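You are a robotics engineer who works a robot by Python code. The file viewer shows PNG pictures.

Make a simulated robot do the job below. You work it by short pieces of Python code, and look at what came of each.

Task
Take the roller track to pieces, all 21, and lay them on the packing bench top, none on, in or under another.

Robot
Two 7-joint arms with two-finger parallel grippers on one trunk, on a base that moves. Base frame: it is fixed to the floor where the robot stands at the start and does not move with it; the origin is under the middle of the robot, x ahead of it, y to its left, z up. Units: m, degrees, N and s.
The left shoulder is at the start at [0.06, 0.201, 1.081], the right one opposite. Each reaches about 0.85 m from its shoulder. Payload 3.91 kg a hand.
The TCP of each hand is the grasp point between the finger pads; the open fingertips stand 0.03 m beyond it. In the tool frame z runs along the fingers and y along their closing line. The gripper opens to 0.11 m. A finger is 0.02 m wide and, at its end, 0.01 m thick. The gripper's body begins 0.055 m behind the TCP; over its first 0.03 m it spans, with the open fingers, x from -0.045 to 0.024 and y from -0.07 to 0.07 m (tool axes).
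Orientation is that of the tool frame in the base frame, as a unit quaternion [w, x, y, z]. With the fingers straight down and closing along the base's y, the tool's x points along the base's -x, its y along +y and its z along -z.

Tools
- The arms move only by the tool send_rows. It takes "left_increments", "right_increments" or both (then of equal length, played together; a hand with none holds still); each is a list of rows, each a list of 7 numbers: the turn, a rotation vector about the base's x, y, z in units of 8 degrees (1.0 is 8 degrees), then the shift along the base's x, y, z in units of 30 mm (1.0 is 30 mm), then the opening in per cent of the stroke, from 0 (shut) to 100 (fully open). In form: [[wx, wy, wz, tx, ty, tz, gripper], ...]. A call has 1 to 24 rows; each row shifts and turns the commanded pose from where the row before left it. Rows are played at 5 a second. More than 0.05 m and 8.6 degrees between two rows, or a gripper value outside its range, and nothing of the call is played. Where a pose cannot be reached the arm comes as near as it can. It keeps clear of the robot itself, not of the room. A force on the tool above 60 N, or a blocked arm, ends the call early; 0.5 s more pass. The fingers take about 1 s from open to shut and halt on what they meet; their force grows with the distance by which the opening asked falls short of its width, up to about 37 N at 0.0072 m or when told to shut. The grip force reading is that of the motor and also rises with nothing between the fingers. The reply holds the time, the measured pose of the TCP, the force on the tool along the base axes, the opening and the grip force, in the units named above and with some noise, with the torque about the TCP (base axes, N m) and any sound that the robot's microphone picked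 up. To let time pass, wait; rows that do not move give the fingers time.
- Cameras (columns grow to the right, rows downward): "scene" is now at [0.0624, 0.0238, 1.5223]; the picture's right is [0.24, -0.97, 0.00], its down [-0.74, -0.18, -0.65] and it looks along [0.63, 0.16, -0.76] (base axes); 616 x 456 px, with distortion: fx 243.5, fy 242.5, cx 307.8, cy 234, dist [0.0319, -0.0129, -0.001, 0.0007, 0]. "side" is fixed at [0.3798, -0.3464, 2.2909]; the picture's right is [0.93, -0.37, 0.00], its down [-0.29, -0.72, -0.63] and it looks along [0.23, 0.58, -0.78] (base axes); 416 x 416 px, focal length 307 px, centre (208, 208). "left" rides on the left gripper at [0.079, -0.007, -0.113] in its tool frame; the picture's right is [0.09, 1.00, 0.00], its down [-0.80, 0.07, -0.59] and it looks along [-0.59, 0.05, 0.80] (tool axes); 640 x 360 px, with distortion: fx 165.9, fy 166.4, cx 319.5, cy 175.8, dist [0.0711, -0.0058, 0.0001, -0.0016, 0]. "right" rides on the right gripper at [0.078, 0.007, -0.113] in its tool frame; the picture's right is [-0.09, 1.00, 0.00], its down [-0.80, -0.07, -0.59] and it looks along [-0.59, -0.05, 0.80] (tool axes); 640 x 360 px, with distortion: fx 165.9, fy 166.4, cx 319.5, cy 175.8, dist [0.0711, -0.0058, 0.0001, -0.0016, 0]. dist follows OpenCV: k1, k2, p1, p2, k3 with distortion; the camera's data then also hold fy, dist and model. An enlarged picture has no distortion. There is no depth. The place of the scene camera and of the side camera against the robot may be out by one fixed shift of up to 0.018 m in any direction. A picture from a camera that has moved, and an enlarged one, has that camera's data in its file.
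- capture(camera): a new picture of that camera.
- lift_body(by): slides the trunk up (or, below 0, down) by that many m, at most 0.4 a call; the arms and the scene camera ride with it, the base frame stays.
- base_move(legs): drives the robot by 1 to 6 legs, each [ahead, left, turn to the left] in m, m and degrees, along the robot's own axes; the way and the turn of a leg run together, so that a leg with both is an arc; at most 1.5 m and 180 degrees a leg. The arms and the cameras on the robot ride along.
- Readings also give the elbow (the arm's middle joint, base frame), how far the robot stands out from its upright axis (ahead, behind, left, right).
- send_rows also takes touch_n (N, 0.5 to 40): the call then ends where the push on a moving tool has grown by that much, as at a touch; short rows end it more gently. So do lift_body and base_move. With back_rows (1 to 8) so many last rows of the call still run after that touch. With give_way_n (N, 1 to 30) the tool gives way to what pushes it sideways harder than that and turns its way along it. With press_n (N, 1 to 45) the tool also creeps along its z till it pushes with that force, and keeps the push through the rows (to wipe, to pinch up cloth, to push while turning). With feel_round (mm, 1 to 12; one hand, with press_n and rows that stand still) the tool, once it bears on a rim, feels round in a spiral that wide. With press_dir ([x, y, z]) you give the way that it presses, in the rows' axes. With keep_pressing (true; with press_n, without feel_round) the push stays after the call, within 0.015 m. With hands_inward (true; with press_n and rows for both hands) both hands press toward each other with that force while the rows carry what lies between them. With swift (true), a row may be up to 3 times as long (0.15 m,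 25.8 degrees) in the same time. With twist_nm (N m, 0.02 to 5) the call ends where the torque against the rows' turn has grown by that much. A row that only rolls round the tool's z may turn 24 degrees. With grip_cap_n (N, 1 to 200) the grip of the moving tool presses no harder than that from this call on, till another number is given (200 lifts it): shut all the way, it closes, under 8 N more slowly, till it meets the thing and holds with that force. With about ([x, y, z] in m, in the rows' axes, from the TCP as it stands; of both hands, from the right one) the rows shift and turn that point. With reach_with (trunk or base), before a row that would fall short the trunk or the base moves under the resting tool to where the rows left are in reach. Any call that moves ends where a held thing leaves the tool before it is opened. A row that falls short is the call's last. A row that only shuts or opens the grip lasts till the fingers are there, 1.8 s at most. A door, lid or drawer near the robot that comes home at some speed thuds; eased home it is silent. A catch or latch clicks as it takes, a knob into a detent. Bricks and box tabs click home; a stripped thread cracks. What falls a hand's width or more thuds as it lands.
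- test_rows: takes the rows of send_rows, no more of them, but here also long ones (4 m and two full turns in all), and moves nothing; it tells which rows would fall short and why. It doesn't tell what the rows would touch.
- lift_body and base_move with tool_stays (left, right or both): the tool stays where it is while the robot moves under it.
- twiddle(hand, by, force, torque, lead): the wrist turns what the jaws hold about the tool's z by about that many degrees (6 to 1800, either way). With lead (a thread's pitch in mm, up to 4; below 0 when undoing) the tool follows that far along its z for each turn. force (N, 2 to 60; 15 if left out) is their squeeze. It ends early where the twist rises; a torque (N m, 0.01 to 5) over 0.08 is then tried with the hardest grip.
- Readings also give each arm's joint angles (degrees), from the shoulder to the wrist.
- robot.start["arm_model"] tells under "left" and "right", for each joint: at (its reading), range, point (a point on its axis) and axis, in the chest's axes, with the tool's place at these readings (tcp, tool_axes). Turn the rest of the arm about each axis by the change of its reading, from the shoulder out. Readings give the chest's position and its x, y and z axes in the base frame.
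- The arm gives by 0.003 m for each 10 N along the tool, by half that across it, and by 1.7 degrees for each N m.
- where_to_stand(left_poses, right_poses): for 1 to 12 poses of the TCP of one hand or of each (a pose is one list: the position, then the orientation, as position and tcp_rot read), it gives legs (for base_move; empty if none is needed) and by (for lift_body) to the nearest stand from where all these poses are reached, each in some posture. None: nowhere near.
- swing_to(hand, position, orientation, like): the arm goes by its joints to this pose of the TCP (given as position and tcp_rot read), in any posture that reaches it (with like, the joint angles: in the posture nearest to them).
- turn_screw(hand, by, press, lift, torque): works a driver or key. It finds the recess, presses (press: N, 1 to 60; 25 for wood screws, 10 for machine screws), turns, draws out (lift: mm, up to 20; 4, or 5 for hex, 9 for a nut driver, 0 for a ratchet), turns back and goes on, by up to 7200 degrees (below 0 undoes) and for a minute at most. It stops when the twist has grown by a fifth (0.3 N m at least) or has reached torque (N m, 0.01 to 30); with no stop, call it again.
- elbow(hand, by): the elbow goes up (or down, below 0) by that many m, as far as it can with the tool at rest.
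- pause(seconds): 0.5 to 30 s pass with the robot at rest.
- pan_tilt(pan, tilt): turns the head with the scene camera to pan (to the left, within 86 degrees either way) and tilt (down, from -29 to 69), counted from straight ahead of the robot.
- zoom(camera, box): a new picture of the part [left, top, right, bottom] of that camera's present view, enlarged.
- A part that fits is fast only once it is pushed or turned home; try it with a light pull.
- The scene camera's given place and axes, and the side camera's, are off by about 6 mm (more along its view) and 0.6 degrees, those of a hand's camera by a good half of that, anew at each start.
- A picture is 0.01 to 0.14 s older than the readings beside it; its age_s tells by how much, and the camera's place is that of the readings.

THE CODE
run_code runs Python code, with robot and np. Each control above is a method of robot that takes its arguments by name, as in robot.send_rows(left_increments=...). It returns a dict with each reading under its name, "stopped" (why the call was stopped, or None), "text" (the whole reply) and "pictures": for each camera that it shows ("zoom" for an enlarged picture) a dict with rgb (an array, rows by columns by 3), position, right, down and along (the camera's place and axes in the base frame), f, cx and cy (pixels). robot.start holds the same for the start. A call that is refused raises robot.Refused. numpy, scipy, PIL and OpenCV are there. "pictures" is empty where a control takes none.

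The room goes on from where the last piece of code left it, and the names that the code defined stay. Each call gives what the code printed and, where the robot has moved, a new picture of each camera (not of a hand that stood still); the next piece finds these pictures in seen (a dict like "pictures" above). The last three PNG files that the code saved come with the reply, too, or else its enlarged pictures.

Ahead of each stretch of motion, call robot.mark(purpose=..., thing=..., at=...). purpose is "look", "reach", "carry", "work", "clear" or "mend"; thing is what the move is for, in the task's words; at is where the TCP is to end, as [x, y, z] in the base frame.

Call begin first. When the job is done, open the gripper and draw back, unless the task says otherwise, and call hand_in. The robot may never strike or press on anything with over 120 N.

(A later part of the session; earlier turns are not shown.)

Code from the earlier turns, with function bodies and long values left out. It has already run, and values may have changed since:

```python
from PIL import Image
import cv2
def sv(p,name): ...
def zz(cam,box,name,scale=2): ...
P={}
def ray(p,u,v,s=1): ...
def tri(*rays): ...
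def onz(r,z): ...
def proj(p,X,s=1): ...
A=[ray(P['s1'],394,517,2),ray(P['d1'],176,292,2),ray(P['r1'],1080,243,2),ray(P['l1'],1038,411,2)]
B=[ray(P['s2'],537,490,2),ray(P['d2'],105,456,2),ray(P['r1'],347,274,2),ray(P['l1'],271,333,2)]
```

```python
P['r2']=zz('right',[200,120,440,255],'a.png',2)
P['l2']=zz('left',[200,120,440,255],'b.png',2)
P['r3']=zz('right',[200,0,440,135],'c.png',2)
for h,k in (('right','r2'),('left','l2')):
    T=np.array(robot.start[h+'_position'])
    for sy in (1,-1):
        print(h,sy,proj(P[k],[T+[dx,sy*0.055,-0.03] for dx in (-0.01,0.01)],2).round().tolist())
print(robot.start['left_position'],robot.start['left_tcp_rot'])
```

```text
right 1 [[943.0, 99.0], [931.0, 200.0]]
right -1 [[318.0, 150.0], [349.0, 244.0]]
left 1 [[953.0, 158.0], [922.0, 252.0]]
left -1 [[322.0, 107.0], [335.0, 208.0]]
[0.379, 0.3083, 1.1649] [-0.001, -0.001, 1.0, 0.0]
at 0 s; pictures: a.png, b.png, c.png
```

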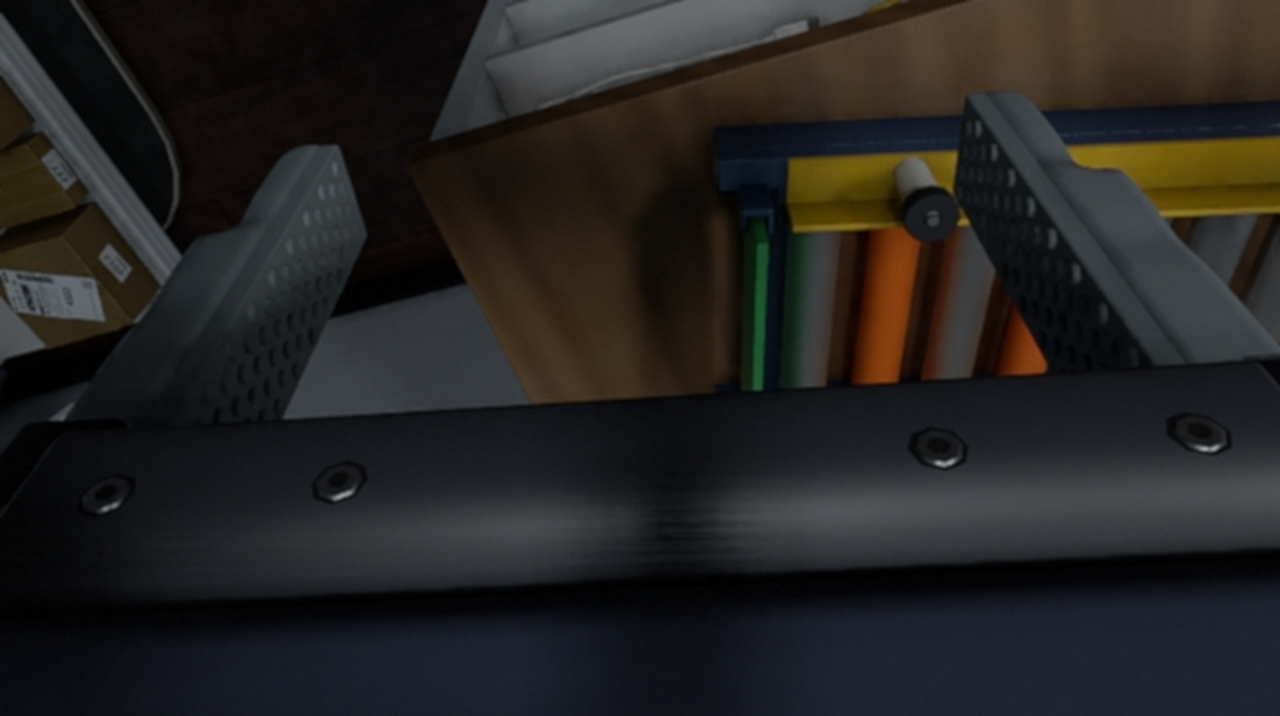

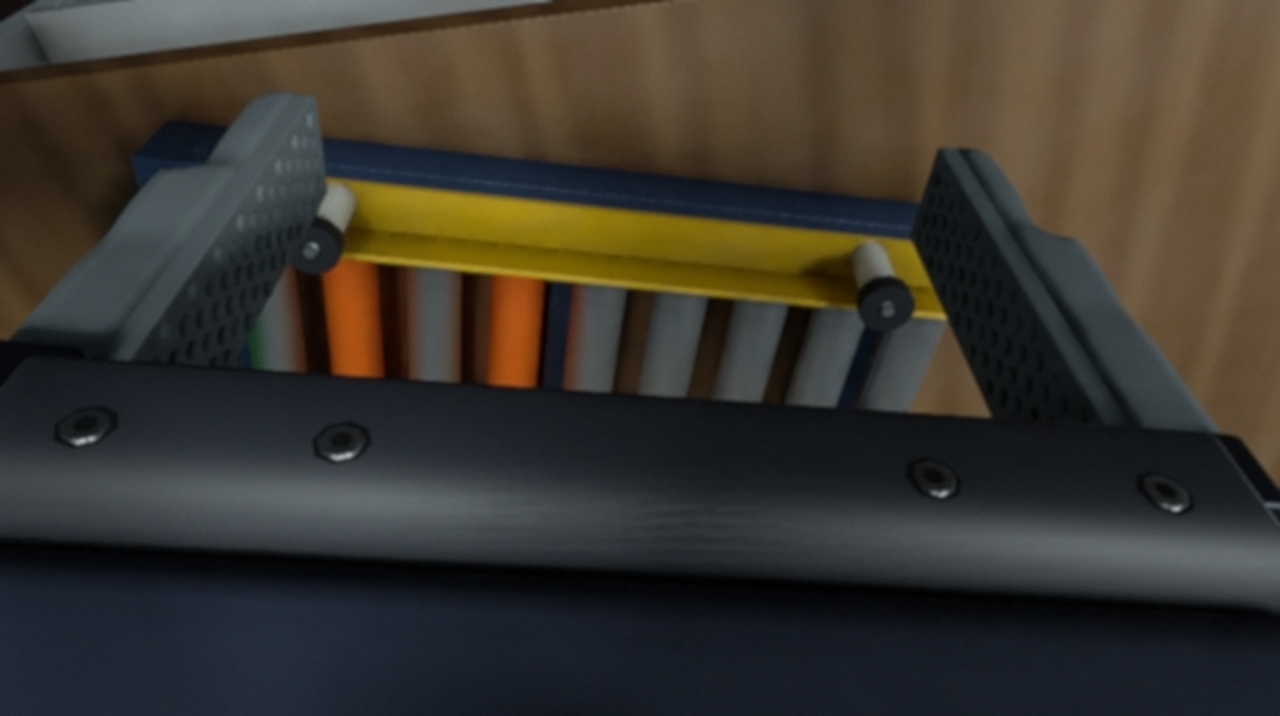

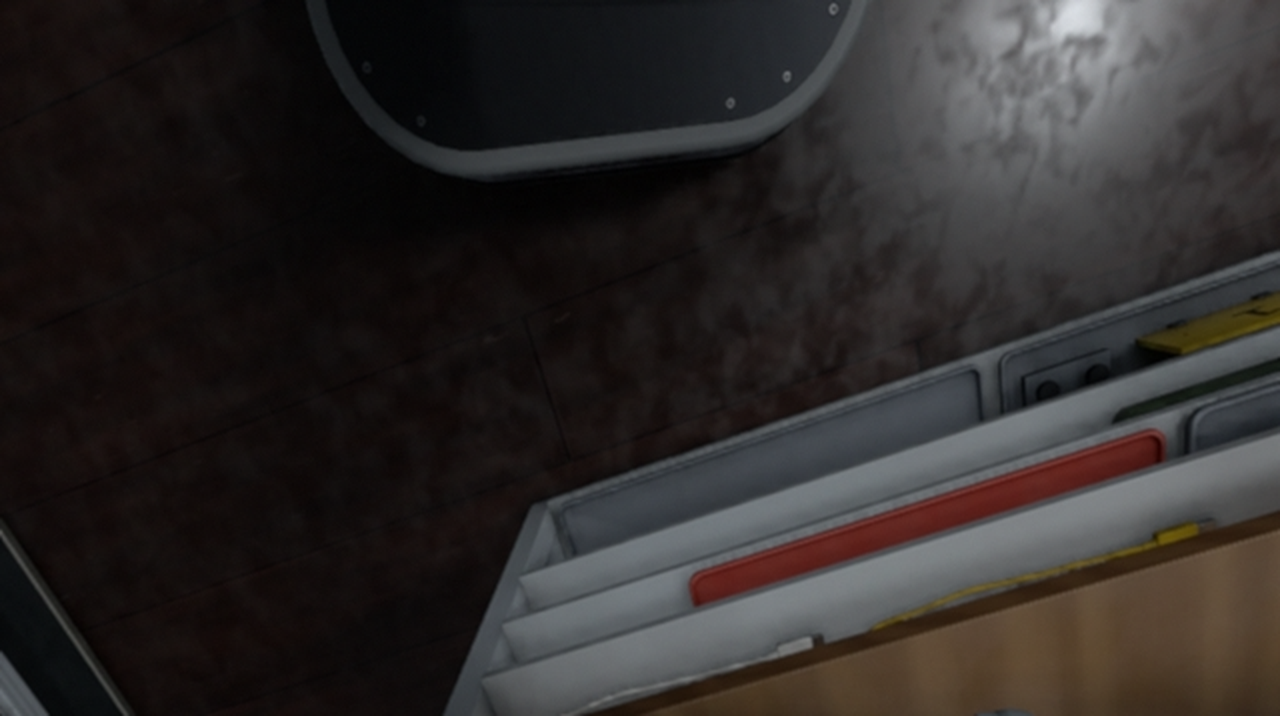

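```python
from scipy.optimize import least_squares
from scipy.spatial.transform import Rotation as Rot
CAM={'s':'scene','d':'side','r':'right','l':'left'}
def q2R(q): return Rot.from_quat([q[1],q[2],q[3],q[0]]).as_matrix()
def R2q(R):
    q=Rot.from_matrix(R).as_quat(); return [q[3],q[0],q[1],q[2]]
def corr(p,c):
    M=np.array([p['right'],p['down'],p['along']]).T
    U,_,Vt=np.linalg.svd(M); M=U@Vt
    M2=M@Rot.from_rotvec(c[:3]).as_matrix()
    q=dict(p); q['right'],q['down'],q['along']=M2.T; q['position']=p['position']+M@c[3:6]; return q
P['l0']=robot.start['pictures']['left']
OBS=[ # pic,u,v,scale,name,sigma px
('s1',394,517,2,'A'),('d1',176,292,2,'A'),('r1',1080,243,2,'A'),('l1',1038,411,2,'A'),
('s2',537,490,2,'B'),('d2',105,456,2,'B'),('r1',347,274,2,'B'),('l1',271,333,2,'B'),
('s1',701,82,2,'C'),('d1',659,144,2,'C'),('d2',641,269,2,'D'),
('s1',251,492,2,'railNL'),('d1',175,186,2,'railNL'),('r1',1175,246,2,'railNL'),
('s1',207,615,2,'frNLt'),('d1',112,222,2,'frNLt'),('r1',1177,153,2,'frNLt'),
('s1',248,707,2,'frNLb'),('r1',1098,113,2,'frNLb'),
('s2',875,804,2,'frNRb'),('d2',177,822,2,'frNRb'),('r1',74,159,2,'frNRb'),('l1',83,162,2,'frNRb'),
('s2',890,716,2,'frNRt'),('d2',172,793,2,'frNRt'),('r1',79,202,2,'frNRt'),('l1',36,210,2,'frNRt'),
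('s2',757,680,2,'flNR'),('d2',139,685,2,'flNR'),('r1',166,201,2,'flNR'),
('d1',564,69,2,'railFL'),('r1',971,548,2,'railFL'),
('s2',997,312,2,'frFRb'),
('d0',455,78,3,'bFL'),('s0',285,208,2,'bFL'),
('d0',73,257,3,'bNL'),('s0',35,518,2,'bNL'),('l0',614,76,1,'bNL'),
('d0',651,1166,3,'bNR'),('s0',1155,540,2,'bNR'),('r2',410,165,2,'bNR'),('d0',1108,801,3,'bFR'),
]
OBS=[o for o in OBS if o[4]!='frFRb']
S0=robot.start
def tip(S,h,sx,sy): return (np.array(S[h+'_position']),q2R(S[h+'_tcp_rot']),S[h+'_width'],sx,sy)
KN=[('sL',347,677,2,tip(S0,'left',1,1)),('sL',409,600,2,tip(S0,'left',-1,1)),('sL',989,797,2,tip(S0,'left',1,-1)),
('sR',213,543,2,tip(S0,'right',1,1)),('sR',889,667,2,tip(S0,'right',1,-1)),
('r2',966,96,2,tip(S0,'right',1,1)),('r2',953,192,2,tip(S0,'right',-1,1)),('r2',338,145,2,tip(S0,'right',1,-1)),('r2',367,235,2,tip(S0,'right',-1,-1)),
('l2',940,149,2,tip(S0,'left',1,1)),('l2',911,238,2,tip(S0,'left',-1,1)),('l2',316,98,2,tip(S0,'left',1,-1))]
LEV=[['A','B','C','D'],['frNLt','frNRt'],['railNL','railFL'],['frNLb','frNRb','bFL','bNL','bNR','bFR']]
def BA(verbose=True,extra=None):
    global CC,X,TIPP
    names=sorted({o[4] for o in OBS})
    x0=[]
    for n in names:
        rs=[ray(P[o[0]],o[1],o[2],o[3]) for o in OBS if o[4]==n]
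        x0+=list(tri(*rs)[0] if len({o[0][0]+str(P[o[0]]['position']) for o in OBS if o[4]==n})>1 else onz(rs[0],0.85))
    x0=np.r_[np.zeros(24),0.01,0.03,0,x0]
    cs='sdrl'
    def res(x,rep=False):
        C={c:x[6*i:6*i+6] for i,c in enumerate(cs)}; hw,tz,ey=x[24:27]; Xs=dict(zip(names,x[27:].reshape(-1,3)))
        Q={k:corr(P[k],C[k[0]]) for k in {o[0] for o in OBS+KN}}
        r=[]
        for k,u,v,s,n in OBS:
            e=(proj(Q[k],Xs[n],s)[0]-[u,v]); sg=2.0 if s>1 else 1.0
            r+=list(e/sg)
            if rep and np.abs(e).max()>2*sg: print(k,n,e.round(1))
        for k,u,v,s,(T,R,w,sx,sy) in KN:
            Y=T+R@[sx*hw,sy*(w/2+ey),tz]
            e=(proj(Q[k],Y,s)[0]-[u,v]); sg=np.hypot(2,0.0005*Q[k]['f']*s/np.linalg.norm(Y-Q[k]['position']))
            r+=list(e/sg)
            if rep and np.abs(e).max()>2*sg: print(k,'tip',sx,sy,e.round(1))
        for c in cs:
            r+=list(C[c][:3]/np.radians(0.6 if c in 'sd' else 0.35)); r+=list(C[c][3:]/(0.011 if c in 'sd' else 0.004))
        r+=[(hw-0.01)/0.001,(tz-0.03)/0.001,ey/0.0005]
        for g in LEV:
            g=[n for n in g if n in Xs]
            r+=[(Xs[n][2]-Xs[g[0]][2])/0.0005 for n in g[1:]]
        if extra: r+=extra(Xs)
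        if rep: return C,Xs,(hw,tz,ey)
        return np.array(r)
    s=least_squares(res,x0,loss='soft_l1',f_scale=2,x_scale=0.01)
    CC,X,TIPP=res(s.x,True)
    cov=np.linalg.pinv(s.jac.T@s.jac); sd=np.sqrt(np.diag(cov))[27:].reshape(-1,3)
    print('cost',s.cost,len(s.fun)-len(s.x),np.round(TIPP,4))
    for c in cs: print(c,np.degrees(CC[c][:3]).round(2),CC[c][3:].round(4))
    if verbose:
        for n,d in zip(names,sd): print(n,X[n].round(4),d.round(4))
BA()
print([np.linalg.norm(X[a]-X[b]).round(4) for a,b in ('AB','CD','AC','BD')])
```

```text
cost 15.941796501730042 71 [0.0096 0.0303 0.0007]
s [ 0.18 -0.35  0.56] [-0.0069 -0.0014  0.0092]
d [ 0.41 -0.05  0.04] [ 0.0051 -0.0033  0.0031]
r [-0.33 -0.5  -0.11] [-0.0021  0.0002 -0.001 ]
l [-0.04  0.12  0.12] [ 0.0013  0.0023 -0.0037]
A [0.5754 0.4623 0.9014] [0.0019 0.0016 0.0024]
B [0.5641 0.1608 0.9013] [0.0018 0.0009 0.0023]
C [0.8023 0.4538 0.9014] [0.0028 0.0019 0.0024]
D [0.7914 0.1525 0.9014] [0.0027 0.0015 0.0024]
bFL [0.8422 1.0984 0.7968] [0.0042 0.0058 0.0028]
bFR [ 1.0865 -0.0335  0.7968] [0.0048 0.0028 0.0028]
bNL [0.3145 0.9838 0.7968] [0.0022 0.0048 0.0028]
bNR [ 0.5615 -0.1484  0.7967] [0.0024 0.0019 0.0028]
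flNR [0.5507 0.0909 0.8488] [0.0021 0.001  0.003 ]
frNLb [0.5687 0.544  0.7968] [0.0022 0.0023 0.0028]
frNLt [0.5679 0.542  0.8443] [0.0021 0.0022 0.0026]
frNRb [0.5509 0.0514 0.7969] [0.002  0.0011 0.0028]
frNRt [0.5497 0.0508 0.8444] [0.0019 0.001  0.0026]
railFL [0.7855 0.5233 0.8757] [0.0029 0.0024 0.0028]
railNL [0.5967 0.5308 0.8757] [0.0022 0.0022 0.0028]
[np.float64(0.3017), np.float64(0.3015), np.float64(0.2271), np.float64(0.2275)]
at 0 s; pictures: none, as the robot has not moved
```

```python
def Q(k): return corr(P[k],CC[k[0]])
O=(X['A']+X['B']+X['C']+X['D'])/4; O[2]=0
ea=(X['A']-X['B']+X['C']-X['D']); ea[2]=0; ea/=np.linalg.norm(ea); eb=np.array([ea[1],-ea[0],0]); ez=np.array([0,0,1.])
def W(a,b,z): return O+a*ea+b*eb+z*ez
def L(Y): Y=np.array(Y)-O; return np.array([Y@ea,Y@eb,Y[2]]).round(4)
print(O,ea,eb,np.degrees(np.arctan2(eb[1],eb[0])))
for n in X: print(n,L(X[n]))
def t2(*obs):
    Y,e=tri(*[ray(Q(k),u,v,s) for k,u,v,s in obs]); return L(Y),e
print('green top near',t2(('s2',851,528,2),('d2',214,668,2),('r1',131,310,2)))
print('green top far',L(onz(ray(Q('d2'),712,488,2),0.9)))
print('rail top right',t2(('s2',781,545,2),('d2',214,638,2),('r1',172,291,2)))
print('far rail right top',L(onz(ray(Q('d2'),663,471,2),0.8757)), 'flange',L(onz(ray(Q('d2'),725,470,2),0.8488)))
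print('near rail flange left',t2(('s1',228,613,2),('d1',116,235,2)))
def circ(c,r,n=40): 
    t=np.linspace(0,2*np.pi,n); return np.array(c)+r*np.c_[np.cos(t),np.sin(t),0*t]
def draw(p,lines,name,s=2,col=(255,0,255)):
    im=np.array(Image.fromarray(p['rgb']).resize((p['rgb'].shape[1]*s,p['rgb'].shape[0]*s),Image.LANCZOS))
    im=(255*(im/255)**0.7).astype(np.uint8)
    for l in lines:
        l=np.array(l)
        if ((l-p['position'])@p['along']).min()<0.01: continue
        uv=proj(p,l,s); cv2.polylines(im,[(np.clip(uv,-1e4,1e4)*16).astype(np.int32)],False,col,1,cv2.LINE_AA,4)
    Image.fromarray(im).save(name)
def model(rollers=range(9)):
    ls=[]
    for n in 'ABCD':
        c=X[n].copy()
        for z,r in ((0.9014,0.0035),(0.898,0.016),(0.886,0.016),(0.8488,0.011)): c[2]=z; ls.append(circ(c,r))
    for i in rollers:
        a=0.2-0.0502*i; t=np.linspace(0,2*np.pi,40)
        for b in (-0.088,0.088): ls.append([W(a+0.016*np.cos(x),b,0.84+0.016*np.sin(x)) for x in t])
    return ls
draw(Q('s1'),model(),'a.png');draw(Q('s2'),model(),'b.png');draw(Q('d2'),model(),'c.png')
```

```text
[0.68329134 0.30735231 0.        ] [0.03684476 0.999321   0.        ] [ 0.999321   -0.03684476  0.        ] -2.111527170611008
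A [ 0.1509 -0.1136  0.9014]
B [-0.1508 -0.1138  0.9013]
C [0.1507 0.1136 0.9014]
D [-0.1508  0.1138  0.9014]
bFL [0.7963 0.1296 0.7968]
bFR [-0.3258  0.4155  0.7968]
bNL [ 0.6624 -0.3935  0.7968]
bNR [-0.46   -0.1049  0.7967]
flNR [-0.2212 -0.1245  0.8488]
frNLb [ 0.2323 -0.1233  0.7968]
frNLt [ 0.2303 -0.1239  0.8443]
frNRb [-0.2606 -0.1229  0.7969]
frNRt [-0.2613 -0.1241  0.8444]
railFL [0.2196 0.0941 0.8757]
railNL [ 0.2201 -0.0947  0.8757]
green top near (array([-0.2414, -0.1014,  0.9012]), [0.0013, 0.0007, 0.0016])
green top far [-0.2407  0.103   0.9   ]
rail top right (array([-0.2211, -0.0939,  0.8759]), [0.0011, 0.0013, 0.0009])
far rail right top [-0.2207  0.0944  0.8757] flange [-0.2203  0.1249  0.8488]
near rail flange left (array([ 0.2205, -0.1244,  0.8485]), [0.0004, 0.0004])
at 0 s; pictures: a.png, b.png, c.png
```

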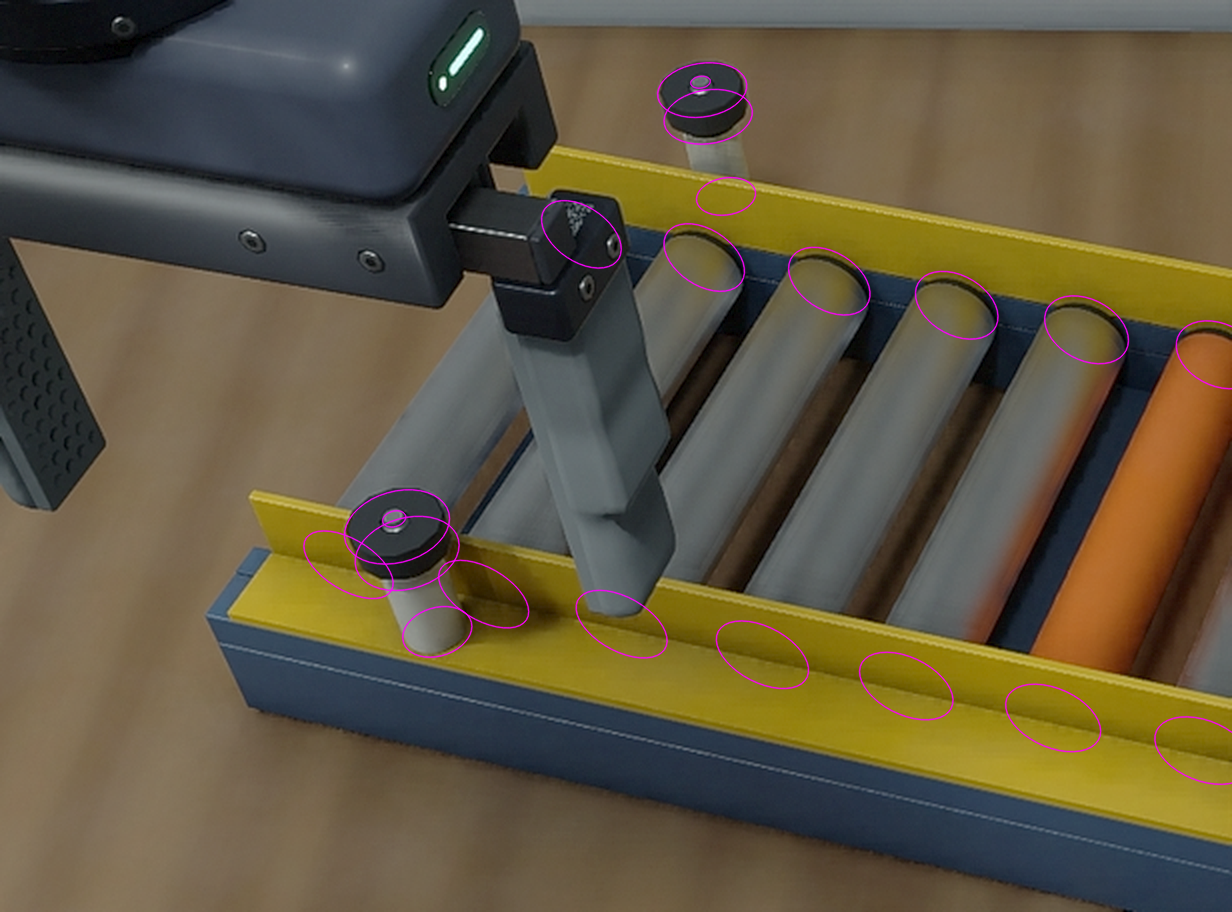

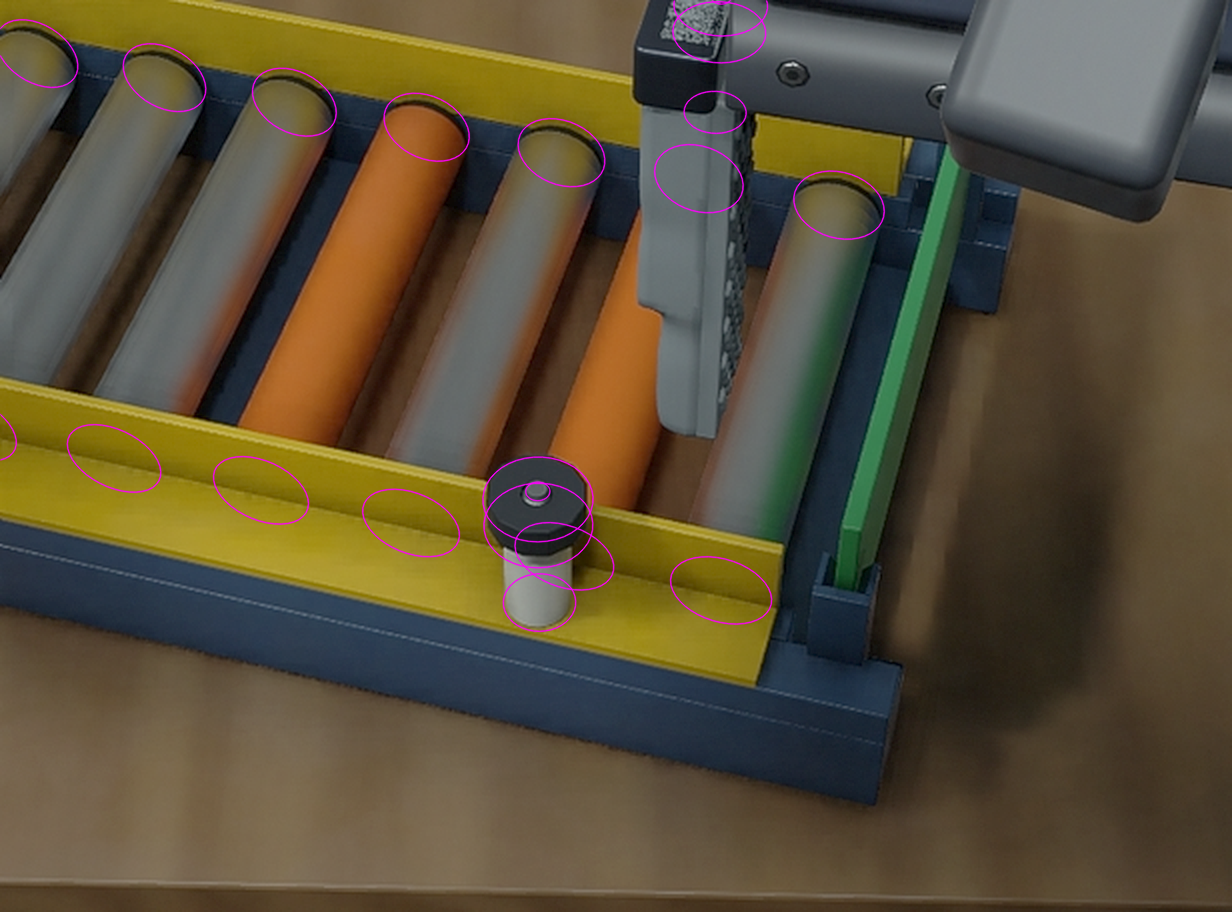

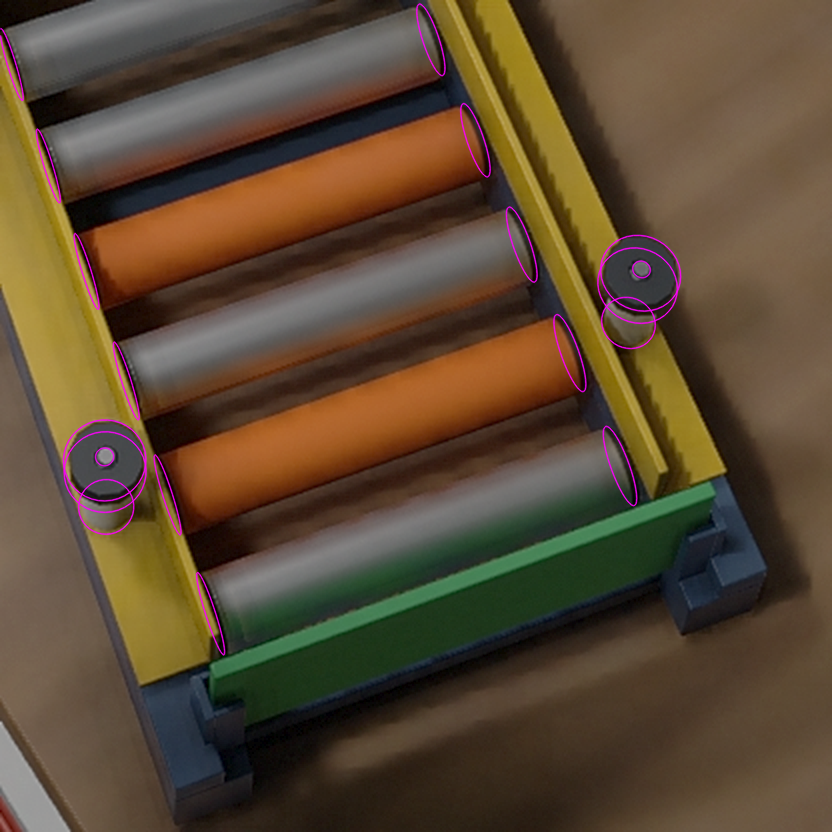

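```python
ZT=0.797
B0=X['bNR'].copy(); B0[2]=0
eu=(X['bNL']-X['bNR']+X['bFL']-X['bFR']); eu[2]=0; eu/=np.linalg.norm(eu); ev=np.array([eu[1],-eu[0],0])
def Bn(u,v,z): return B0+u*eu+v*ev+z*ez
def UV(Y): Y=np.array(Y)-B0; return np.array([Y@eu,Y@ev,Y[2]]).round(4)
BANG=np.degrees(np.arctan2(ev[1],ev[0])); TANG=np.degrees(np.arctan2(eb[1],eb[0])); print(BANG,TANG)
for n in X: print(n,UV(X[n]))
for a,b in ((0.231,0.124),(-0.261,0.124)): print(UV(W(a,b,0)))
print('robot',UV([0,0,0]))
P['sw']=zz('scene',[150,20,350,168],'a.png',2)
P['l3']=zz('left',[150,0,390,135],'b.png',2)
P['dw']=zz('side',[180,100,290,230],'c.png',3)
```

```text
12.242701232993452 -2.111527170611008
A [0.5939 0.1431 0.9014]
B [0.3017 0.0681 0.9013]
C [0.5375 0.3631 0.9014]
D [0.2453 0.2885 0.9014]
bFL [1.1589 0.5387 0.7968]
bFR [0.001  0.5374 0.7968]
bNL [ 1.1588 -0.0013  0.7968]
bNR [0.     0.     0.7967]
flNR [0.2362 0.0402 0.8488]
frNLb [0.6752 0.1538 0.7968]
frNLt [0.6734 0.1527 0.8443]
frNRb [0.1976 0.0321 0.7969]
frNRt [0.1972 0.0307 0.8444]
railFL [0.609  0.3613 0.8757]
railNL [0.6564 0.1785 0.8757]
[0.6127 0.3931 0.    ]
[0.136  0.2711 0.    ]
robot [ 0.2641 -0.5172  0.    ]
at 0 s; pictures: a.png, b.png, c.png
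```

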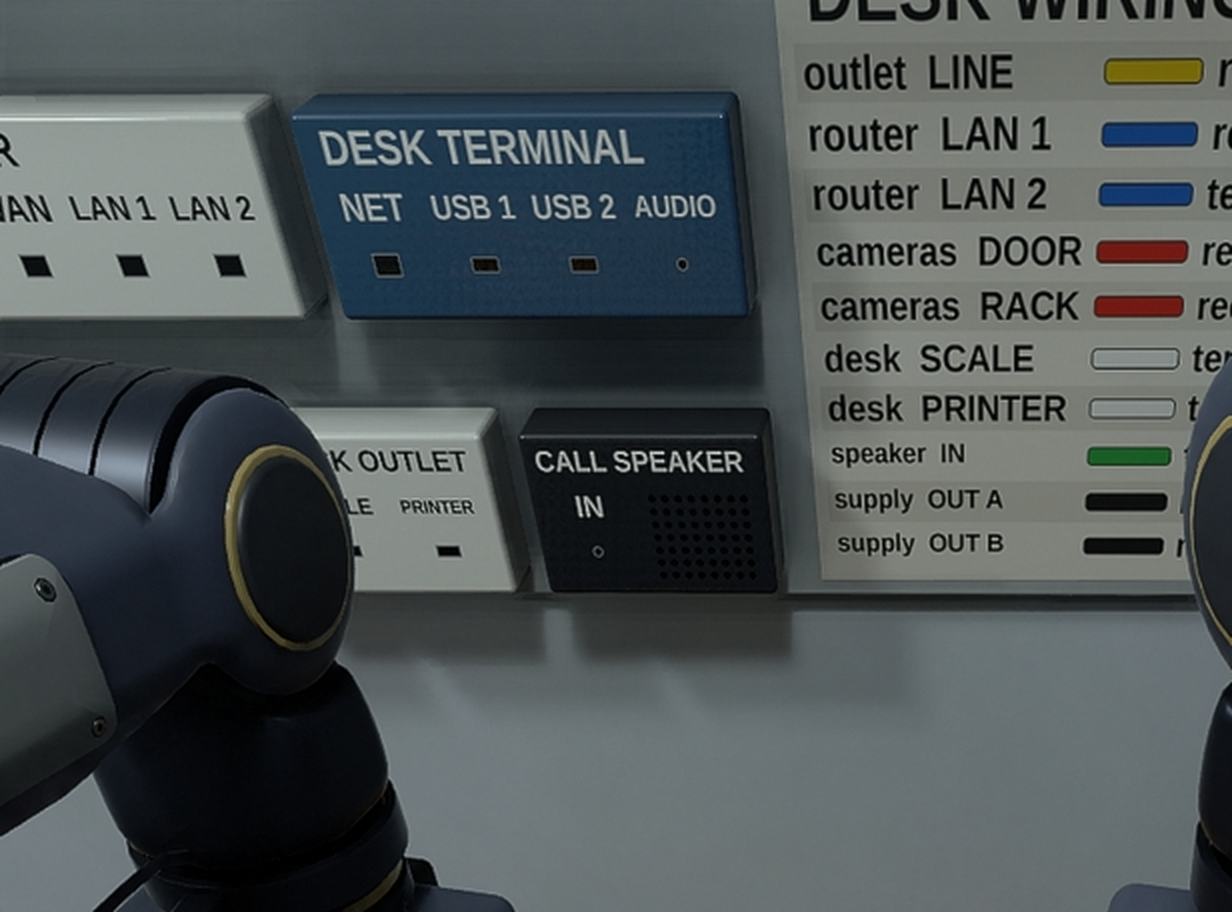

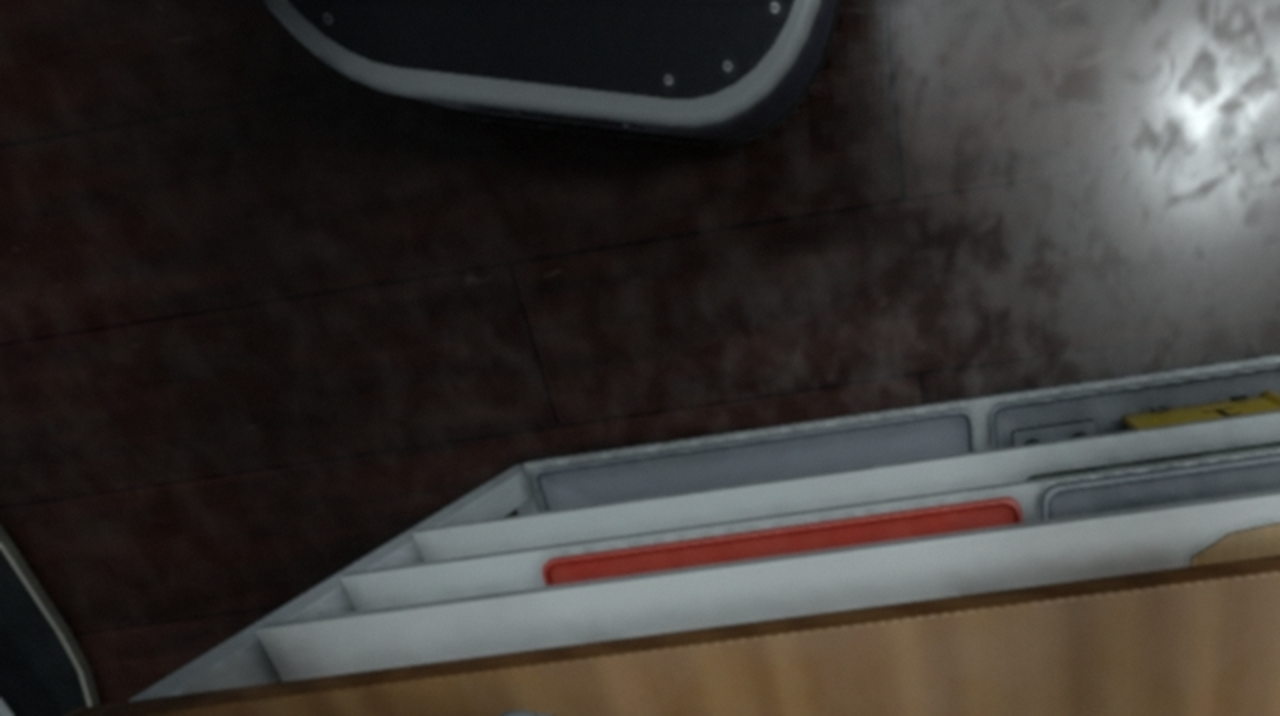

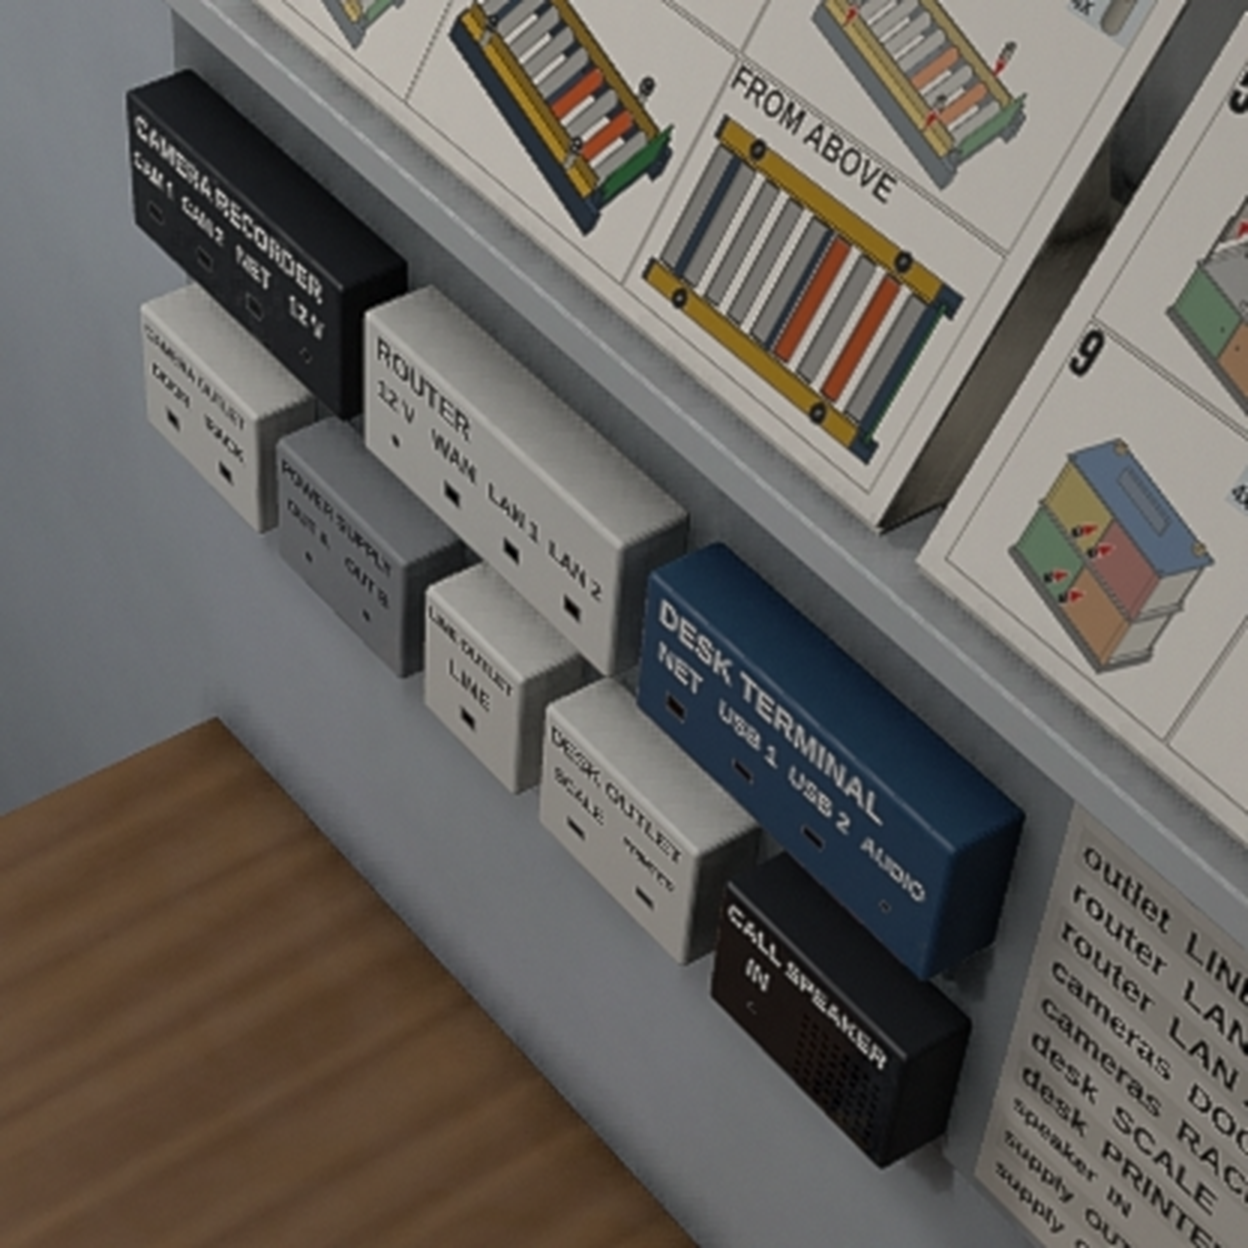

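```python
def tw(*obs): return tri(*[ray(Q(k),u,v,s) for k,u,v,s in obs])
Y,e=tw(('sw',778,593,2),('dw',882,1166,3)); print('speaker low',UV(Y),e)
Y,e=tw(('sw',513,592,2),('dw',683,964,3)); print('outlet low',UV(Y),e)
Y,e=tw(('r3',730,103,2),('l3',668,80,2)); print('base screw',Y,e)
print('base edge',onz(ray(Q('r3'),620,168,2),Y[2]-0.02),onz(ray(Q('l3'),600,126,2),Y[2]-0.02), onz(ray(Q('l3'),600,126,2),0.05),onz(ray(Q('r3'),620,168,2),0.05))
Y,e=tw(('r3',535,503,2),('l3',515,464,2)); print('leg',UV(Y),e)
def Rdown(yaw): return Rot.from_euler('z',yaw,degrees=True).as_matrix()@np.diag([-1,1,-1.])
def pose(p,yaw): return [float(x) for x in p]+[float(x) for x in R2q(Rdown(yaw))]
Lp=[pose(W(0.151,0.1137,0.93),TANG),pose(W(0.151,-0.1137,0.93),TANG),pose(Bn(1.08,0.14,0.83),BANG),pose(Bn(0.75,0.14,0.83),BANG)]
Rp=[pose(W(-0.151,0.1137,0.93),TANG),pose(W(-0.151,-0.1137,0.93),TANG)]
print(robot.where_to_stand(left_poses=Lp,right_poses=Rp))
```

```text
speaker low [0.4321 0.4918 1.1053] [0.0018, 0.0018]
outlet low [0.5945 0.4918 1.1049] [0.0006, 0.0006]
base screw [0.2092 0.1099 0.235 ] [0.0, 0.0]
base edge [0.2433 0.0087 0.215 ] [0.2427 0.0456 0.215 ] [0.2339 0.0059 0.05  ] [0.235  0.0056 0.05  ]
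leg [ 0.0039  0.0055 -0.0007] [0.0004, 0.0004]
{'stopped': None, 'text': 'legs: [[0.15, 0.3, 0.0]]\nby: 0.0', 'legs': [[0.15, 0.3, 0.0]], 'by': 0.0, 'pictures': {}}
at 0 s; pictures: scene, side
```

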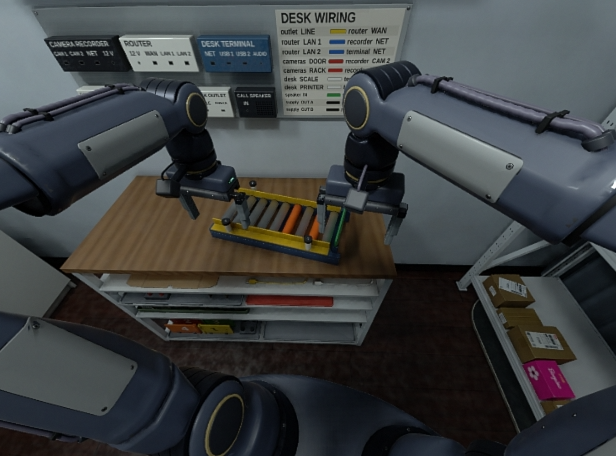

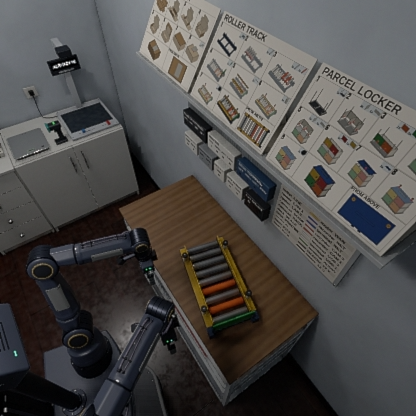

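```python
S=dict(robot.start)
def cur(h): return np.array(S[h+'_position']),q2R(S[h+'_tcp_rot'])
def torows(p0,R0,seq):
    rows=[]
    for p,R,g in seq:
        w=np.degrees(Rot.from_matrix(R@R0.T).as_rotvec())/8; t=(np.array(p)-p0)/0.03
        rows.append([float(x) for x in (*w,*t,np.clip(g/0.11*100,0,100))]); p0=np.array(p);R0=R
    return rows
def testat(stand,h,seq):
    Rz=Rot.from_euler('z',-BANG,degrees=True).as_matrix()
    s=[(Rz@(np.array(p)-stand)+[0.0037,-0.001,0],Rz@Rdown(y),0.05) for p,y in seq]
    r=robot.test_rows(**{h+'_increments':torows(*cur(h),s)}); print(h,r['text'])
st=Bn(0.49,-0.29,0)
testat(st,'left',[(W(0.151,-0.1137,0.92),TANG),(Bn(0.6,0.045,0.828),BANG),(W(0.151,0.1137,0.92),TANG),(W(0.151,0.1137,0.98),TANG),(W(-0.2,0,0.93),TANG),(W(-0.2,0,0.86),TANG),(W(0,0,0.97),TANG),(Bn(0.88,0.36,0.90),BANG),(Bn(0.88,0.36,0.83),BANG),(Bn(1.0,0.125,0.83),BANG)])
testat(st,'left',[(W(0,-0.0945,0.96),TANG-90),(W(0,-0.0945,0.885),TANG-90),(W(0,-0.0945,0.96),TANG-90),(Bn(1.07,0.245,0.92),BANG),(Bn(1.07,0.245,0.835),BANG)])
testat(st,'right',[(W(-0.151,-0.1137,0.92),TANG),(Bn(0.42,0.04,0.828),BANG),(W(-0.151,0.1137,0.92),TANG),(Bn(0.05,0.31,0.90),BANG),(Bn(0.05,0.31,0.828),BANG),(W(0,0.0945,0.97),TANG+90),(W(0,0.16,0.96),TANG+90),(W(0,0.16,0.835),TANG+90)])
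```

```text
left left hand would fall short: row 5 (row 5: the arm would meet the other arm; short by 0.21 m and 0.0 degrees; another posture of the arm reaches the last pose; with reach_with the robot looks for a place from which the rows are in reach)
left left hand would fall short: row 1, 2, 3, 4 (row 1: the arm would meet the other arm; short by 0.21 m and 53.0 degrees; another posture of the arm reaches the last pose; with reach_with the robot looks for a place from which the rows are in reach)
right every row is in reach
at 0 s; pictures: scene, side
```

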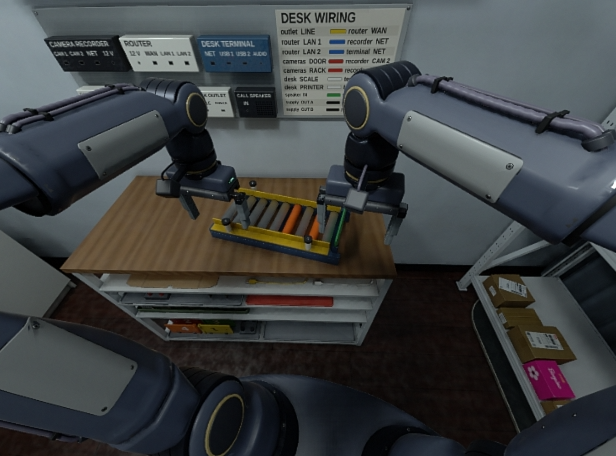

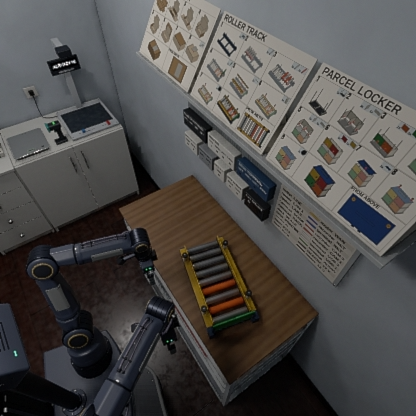

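```python
def testat2(stand,h,seq,other):
    Rz=Rot.from_euler('z',-BANG,degrees=True).as_matrix()
    f=lambda sq:[(Rz@(np.array(p)-stand)+[0.0037,-0.001,0],Rz@Rdown(y),0.05) for p,y in sq]
    o='right' if h=='left' else 'left'
    a=[(*cur(h),0.05)]+f(seq); b=f([other]*len(a))
    r=robot.test_rows(**{h+'_increments':torows(*cur(h),a),o+'_increments':torows(*cur(o),b)}); print(h,r['text'])
park=(Bn(-0.02,0.02,0.98),BANG)
testat2(st,'left',[(W(0.151,0.1137,0.98),TANG),(W(-0.2,0,0.93),TANG),(W(-0.2,0,0.86),TANG),(W(0,0,0.97),TANG),(Bn(0.88,0.36,0.90),BANG),(Bn(0.88,0.36,0.83),BANG),(Bn(1.0,0.125,0.83),BANG)],park)
testat2(st,'left',[(W(0,-0.0945,0.96),TANG-90),(W(0,-0.0945,0.885),TANG-90),(W(0,-0.0945,0.96),TANG-90),(Bn(1.07,0.245,0.92),BANG),(Bn(1.07,0.245,0.835),BANG)],park)
```

```text
left every row is in reach
left every row is in reach
at 0 s; pictures: scene, side
```

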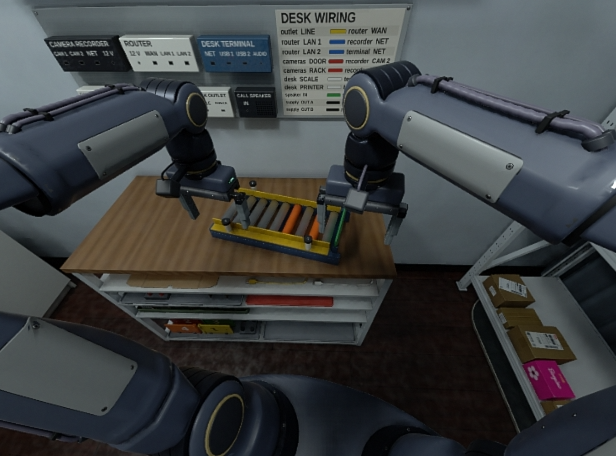

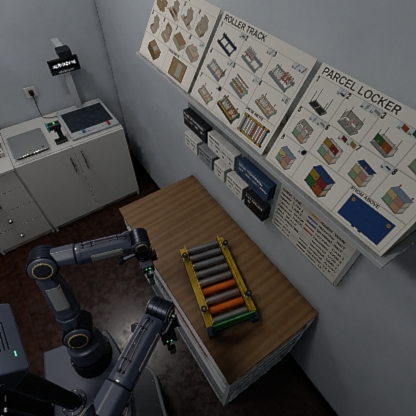

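```python
def upd(r):
    for k,v in r.items():
        if k not in('pictures','text','stopped'): S[k]=v
    return r
x,y,hd=S['robot x, y, heading']
d=st[:2]-[x,y]; th=BANG-hd; ang=np.radians(-(hd+th/2))
leg=np.array([[np.cos(ang),-np.sin(ang)],[np.sin(ang),np.cos(ang)]])@d*(np.radians(th)/2/np.sin(np.radians(th)/2))
print(st,leg,th)
tgt=st+Rot.from_euler('z',BANG,degrees=True).apply([0.373,0.024,1.198])
robot.mark(purpose='reach',thing='roller track',at=[float(v) for v in tgt])
r=upd(robot.base_move(legs=[[float(leg[0]),float(leg[1]),float(th)]])); print(r['text'])
print(UV([*S['robot x, y, heading'][:2],0]))
```

```text
[0.17417287 0.26891388 0.        ] [0.19844812 0.25085431] 12.342701232993452
clock: 2.5
left_position: [0.4746, 0.6559, 1.1639]
left_tcp_rot: [-0.001, -0.109, 0.994, -0.001]
left_force: [0.1, 0.8, 0.7]
left_torque: [0.0, 0.0, 0.0]
left_width: 0.11
left_finger_force: 0.1
left_joint angles: [0.3, 1.1, 0.1, 94.3, -20.1, 84.9, 1.7]
left_elbow: [0.1649, 0.5943, 1.4001]
right_position: [0.5352, 0.3766, 1.197]
right_tcp_rot: [-0.002, -0.108, 0.994, -0.001]
right_force: [-0.2, -0.1, 0.1]
right_torque: [0.01, 0.0, -0.02]
right_width: 0.1099
right_finger_force: 0.1
right_joint angles: [-50.5, 26.1, -7.2, 78.5, -11.2, 89.7, 45.1]
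right_elbow: [0.3643, 0.111, 1.405]
trunk travel left (down, up): [-0.525, 0.065]
robot x, y, heading: [0.1721, 0.2731, 12.4]
stands out: [0.43, 0.287, 0.379, 0.298]
chest position: [0.1736, 0.2734, 1.0804]
chest axes: [[0.9762, 0.2168, -0.0015], [-0.2168, 0.9762, -0.001], [0.0013, 0.0013, 1.0]]
head pan, tilt: [14.1, 49.3]
[ 0.4945 -0.2911  0.    ]
at 2 s; pictures: scene, right, left, side
```

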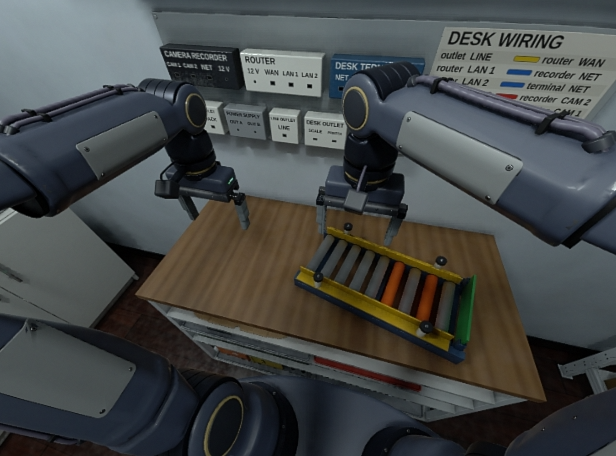

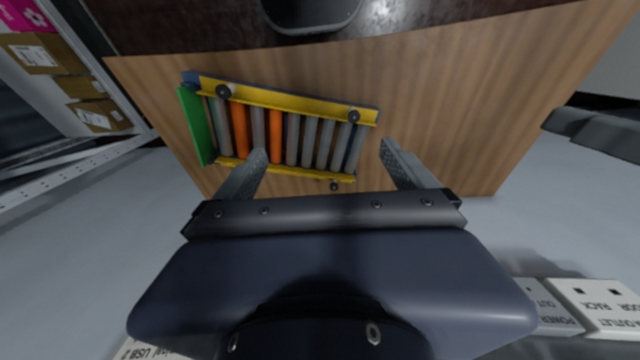

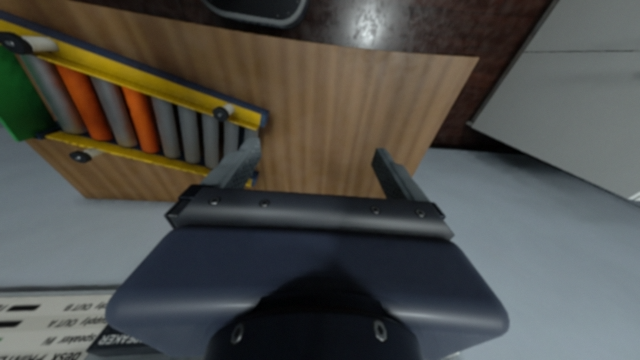

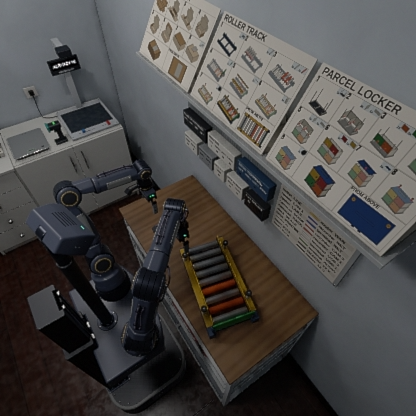

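```python
def zoomat(cam,pts,key,pad=12,minw=60):
    p=corr(robot.capture(camera=cam)['pictures'][cam],CC[{'scene':'s','side':'d','right':'r','left':'l'}[cam]])
    uv=proj(p,np.array(pts)); H,Wd=p['rgb'].shape[:2]
    c=(uv.min(0)+uv.max(0))/2; w,h=uv.max(0)-uv.min(0)+2*pad; w=max(w,h*Wd/H,minw); h=w*H/Wd
    c=np.clip(c,[w/2,h/2],[Wd-w/2,H-h/2])
    P[key]=robot.zoom(camera=cam,box=[int(c[0]-w/2),int(c[1]-h/2),int(c[0]+w/2),int(c[1]+h/2)])['pictures']['zoom']; return Q(key)
def studs(): 
    ls=[]
    for n in 'ABCD':
        c=X[n].copy()
        for z,r in ((X[n][2],0.003),(X[n][2]-0.0035,0.015)): c[2]=z; ls.append(circ(c,r))
    return ls
st4=[X[n] for n in 'ABCD']
draw(zoomat('scene',st4,'s4',25),studs(),'a.png');draw(zoomat('right',st4,'r4'),studs(),'b.png');draw(zoomat('left',st4,'l4'),studs(),'c.png')
for k in ('s4','r4','l4'): print(k,proj(Q(k),st4,2).round(1).tolist(),P[k]['f'])
```

```text
s4 [[251.6, 462.6], [901.8, 761.3], [433.4, 156.3], [993.4, 362.2]] 739.6
r4 [[1028.7, 221.2], [246.9, 82.9], [904.5, 645.7], [321.3, 567.3]] 507.5
l4 [[859.3, 349.3], [114.4, 108.6], [854.8, 665.9], [324.9, 538.9]] 365.0
at 2 s; pictures: a.png, b.png, c.png
```

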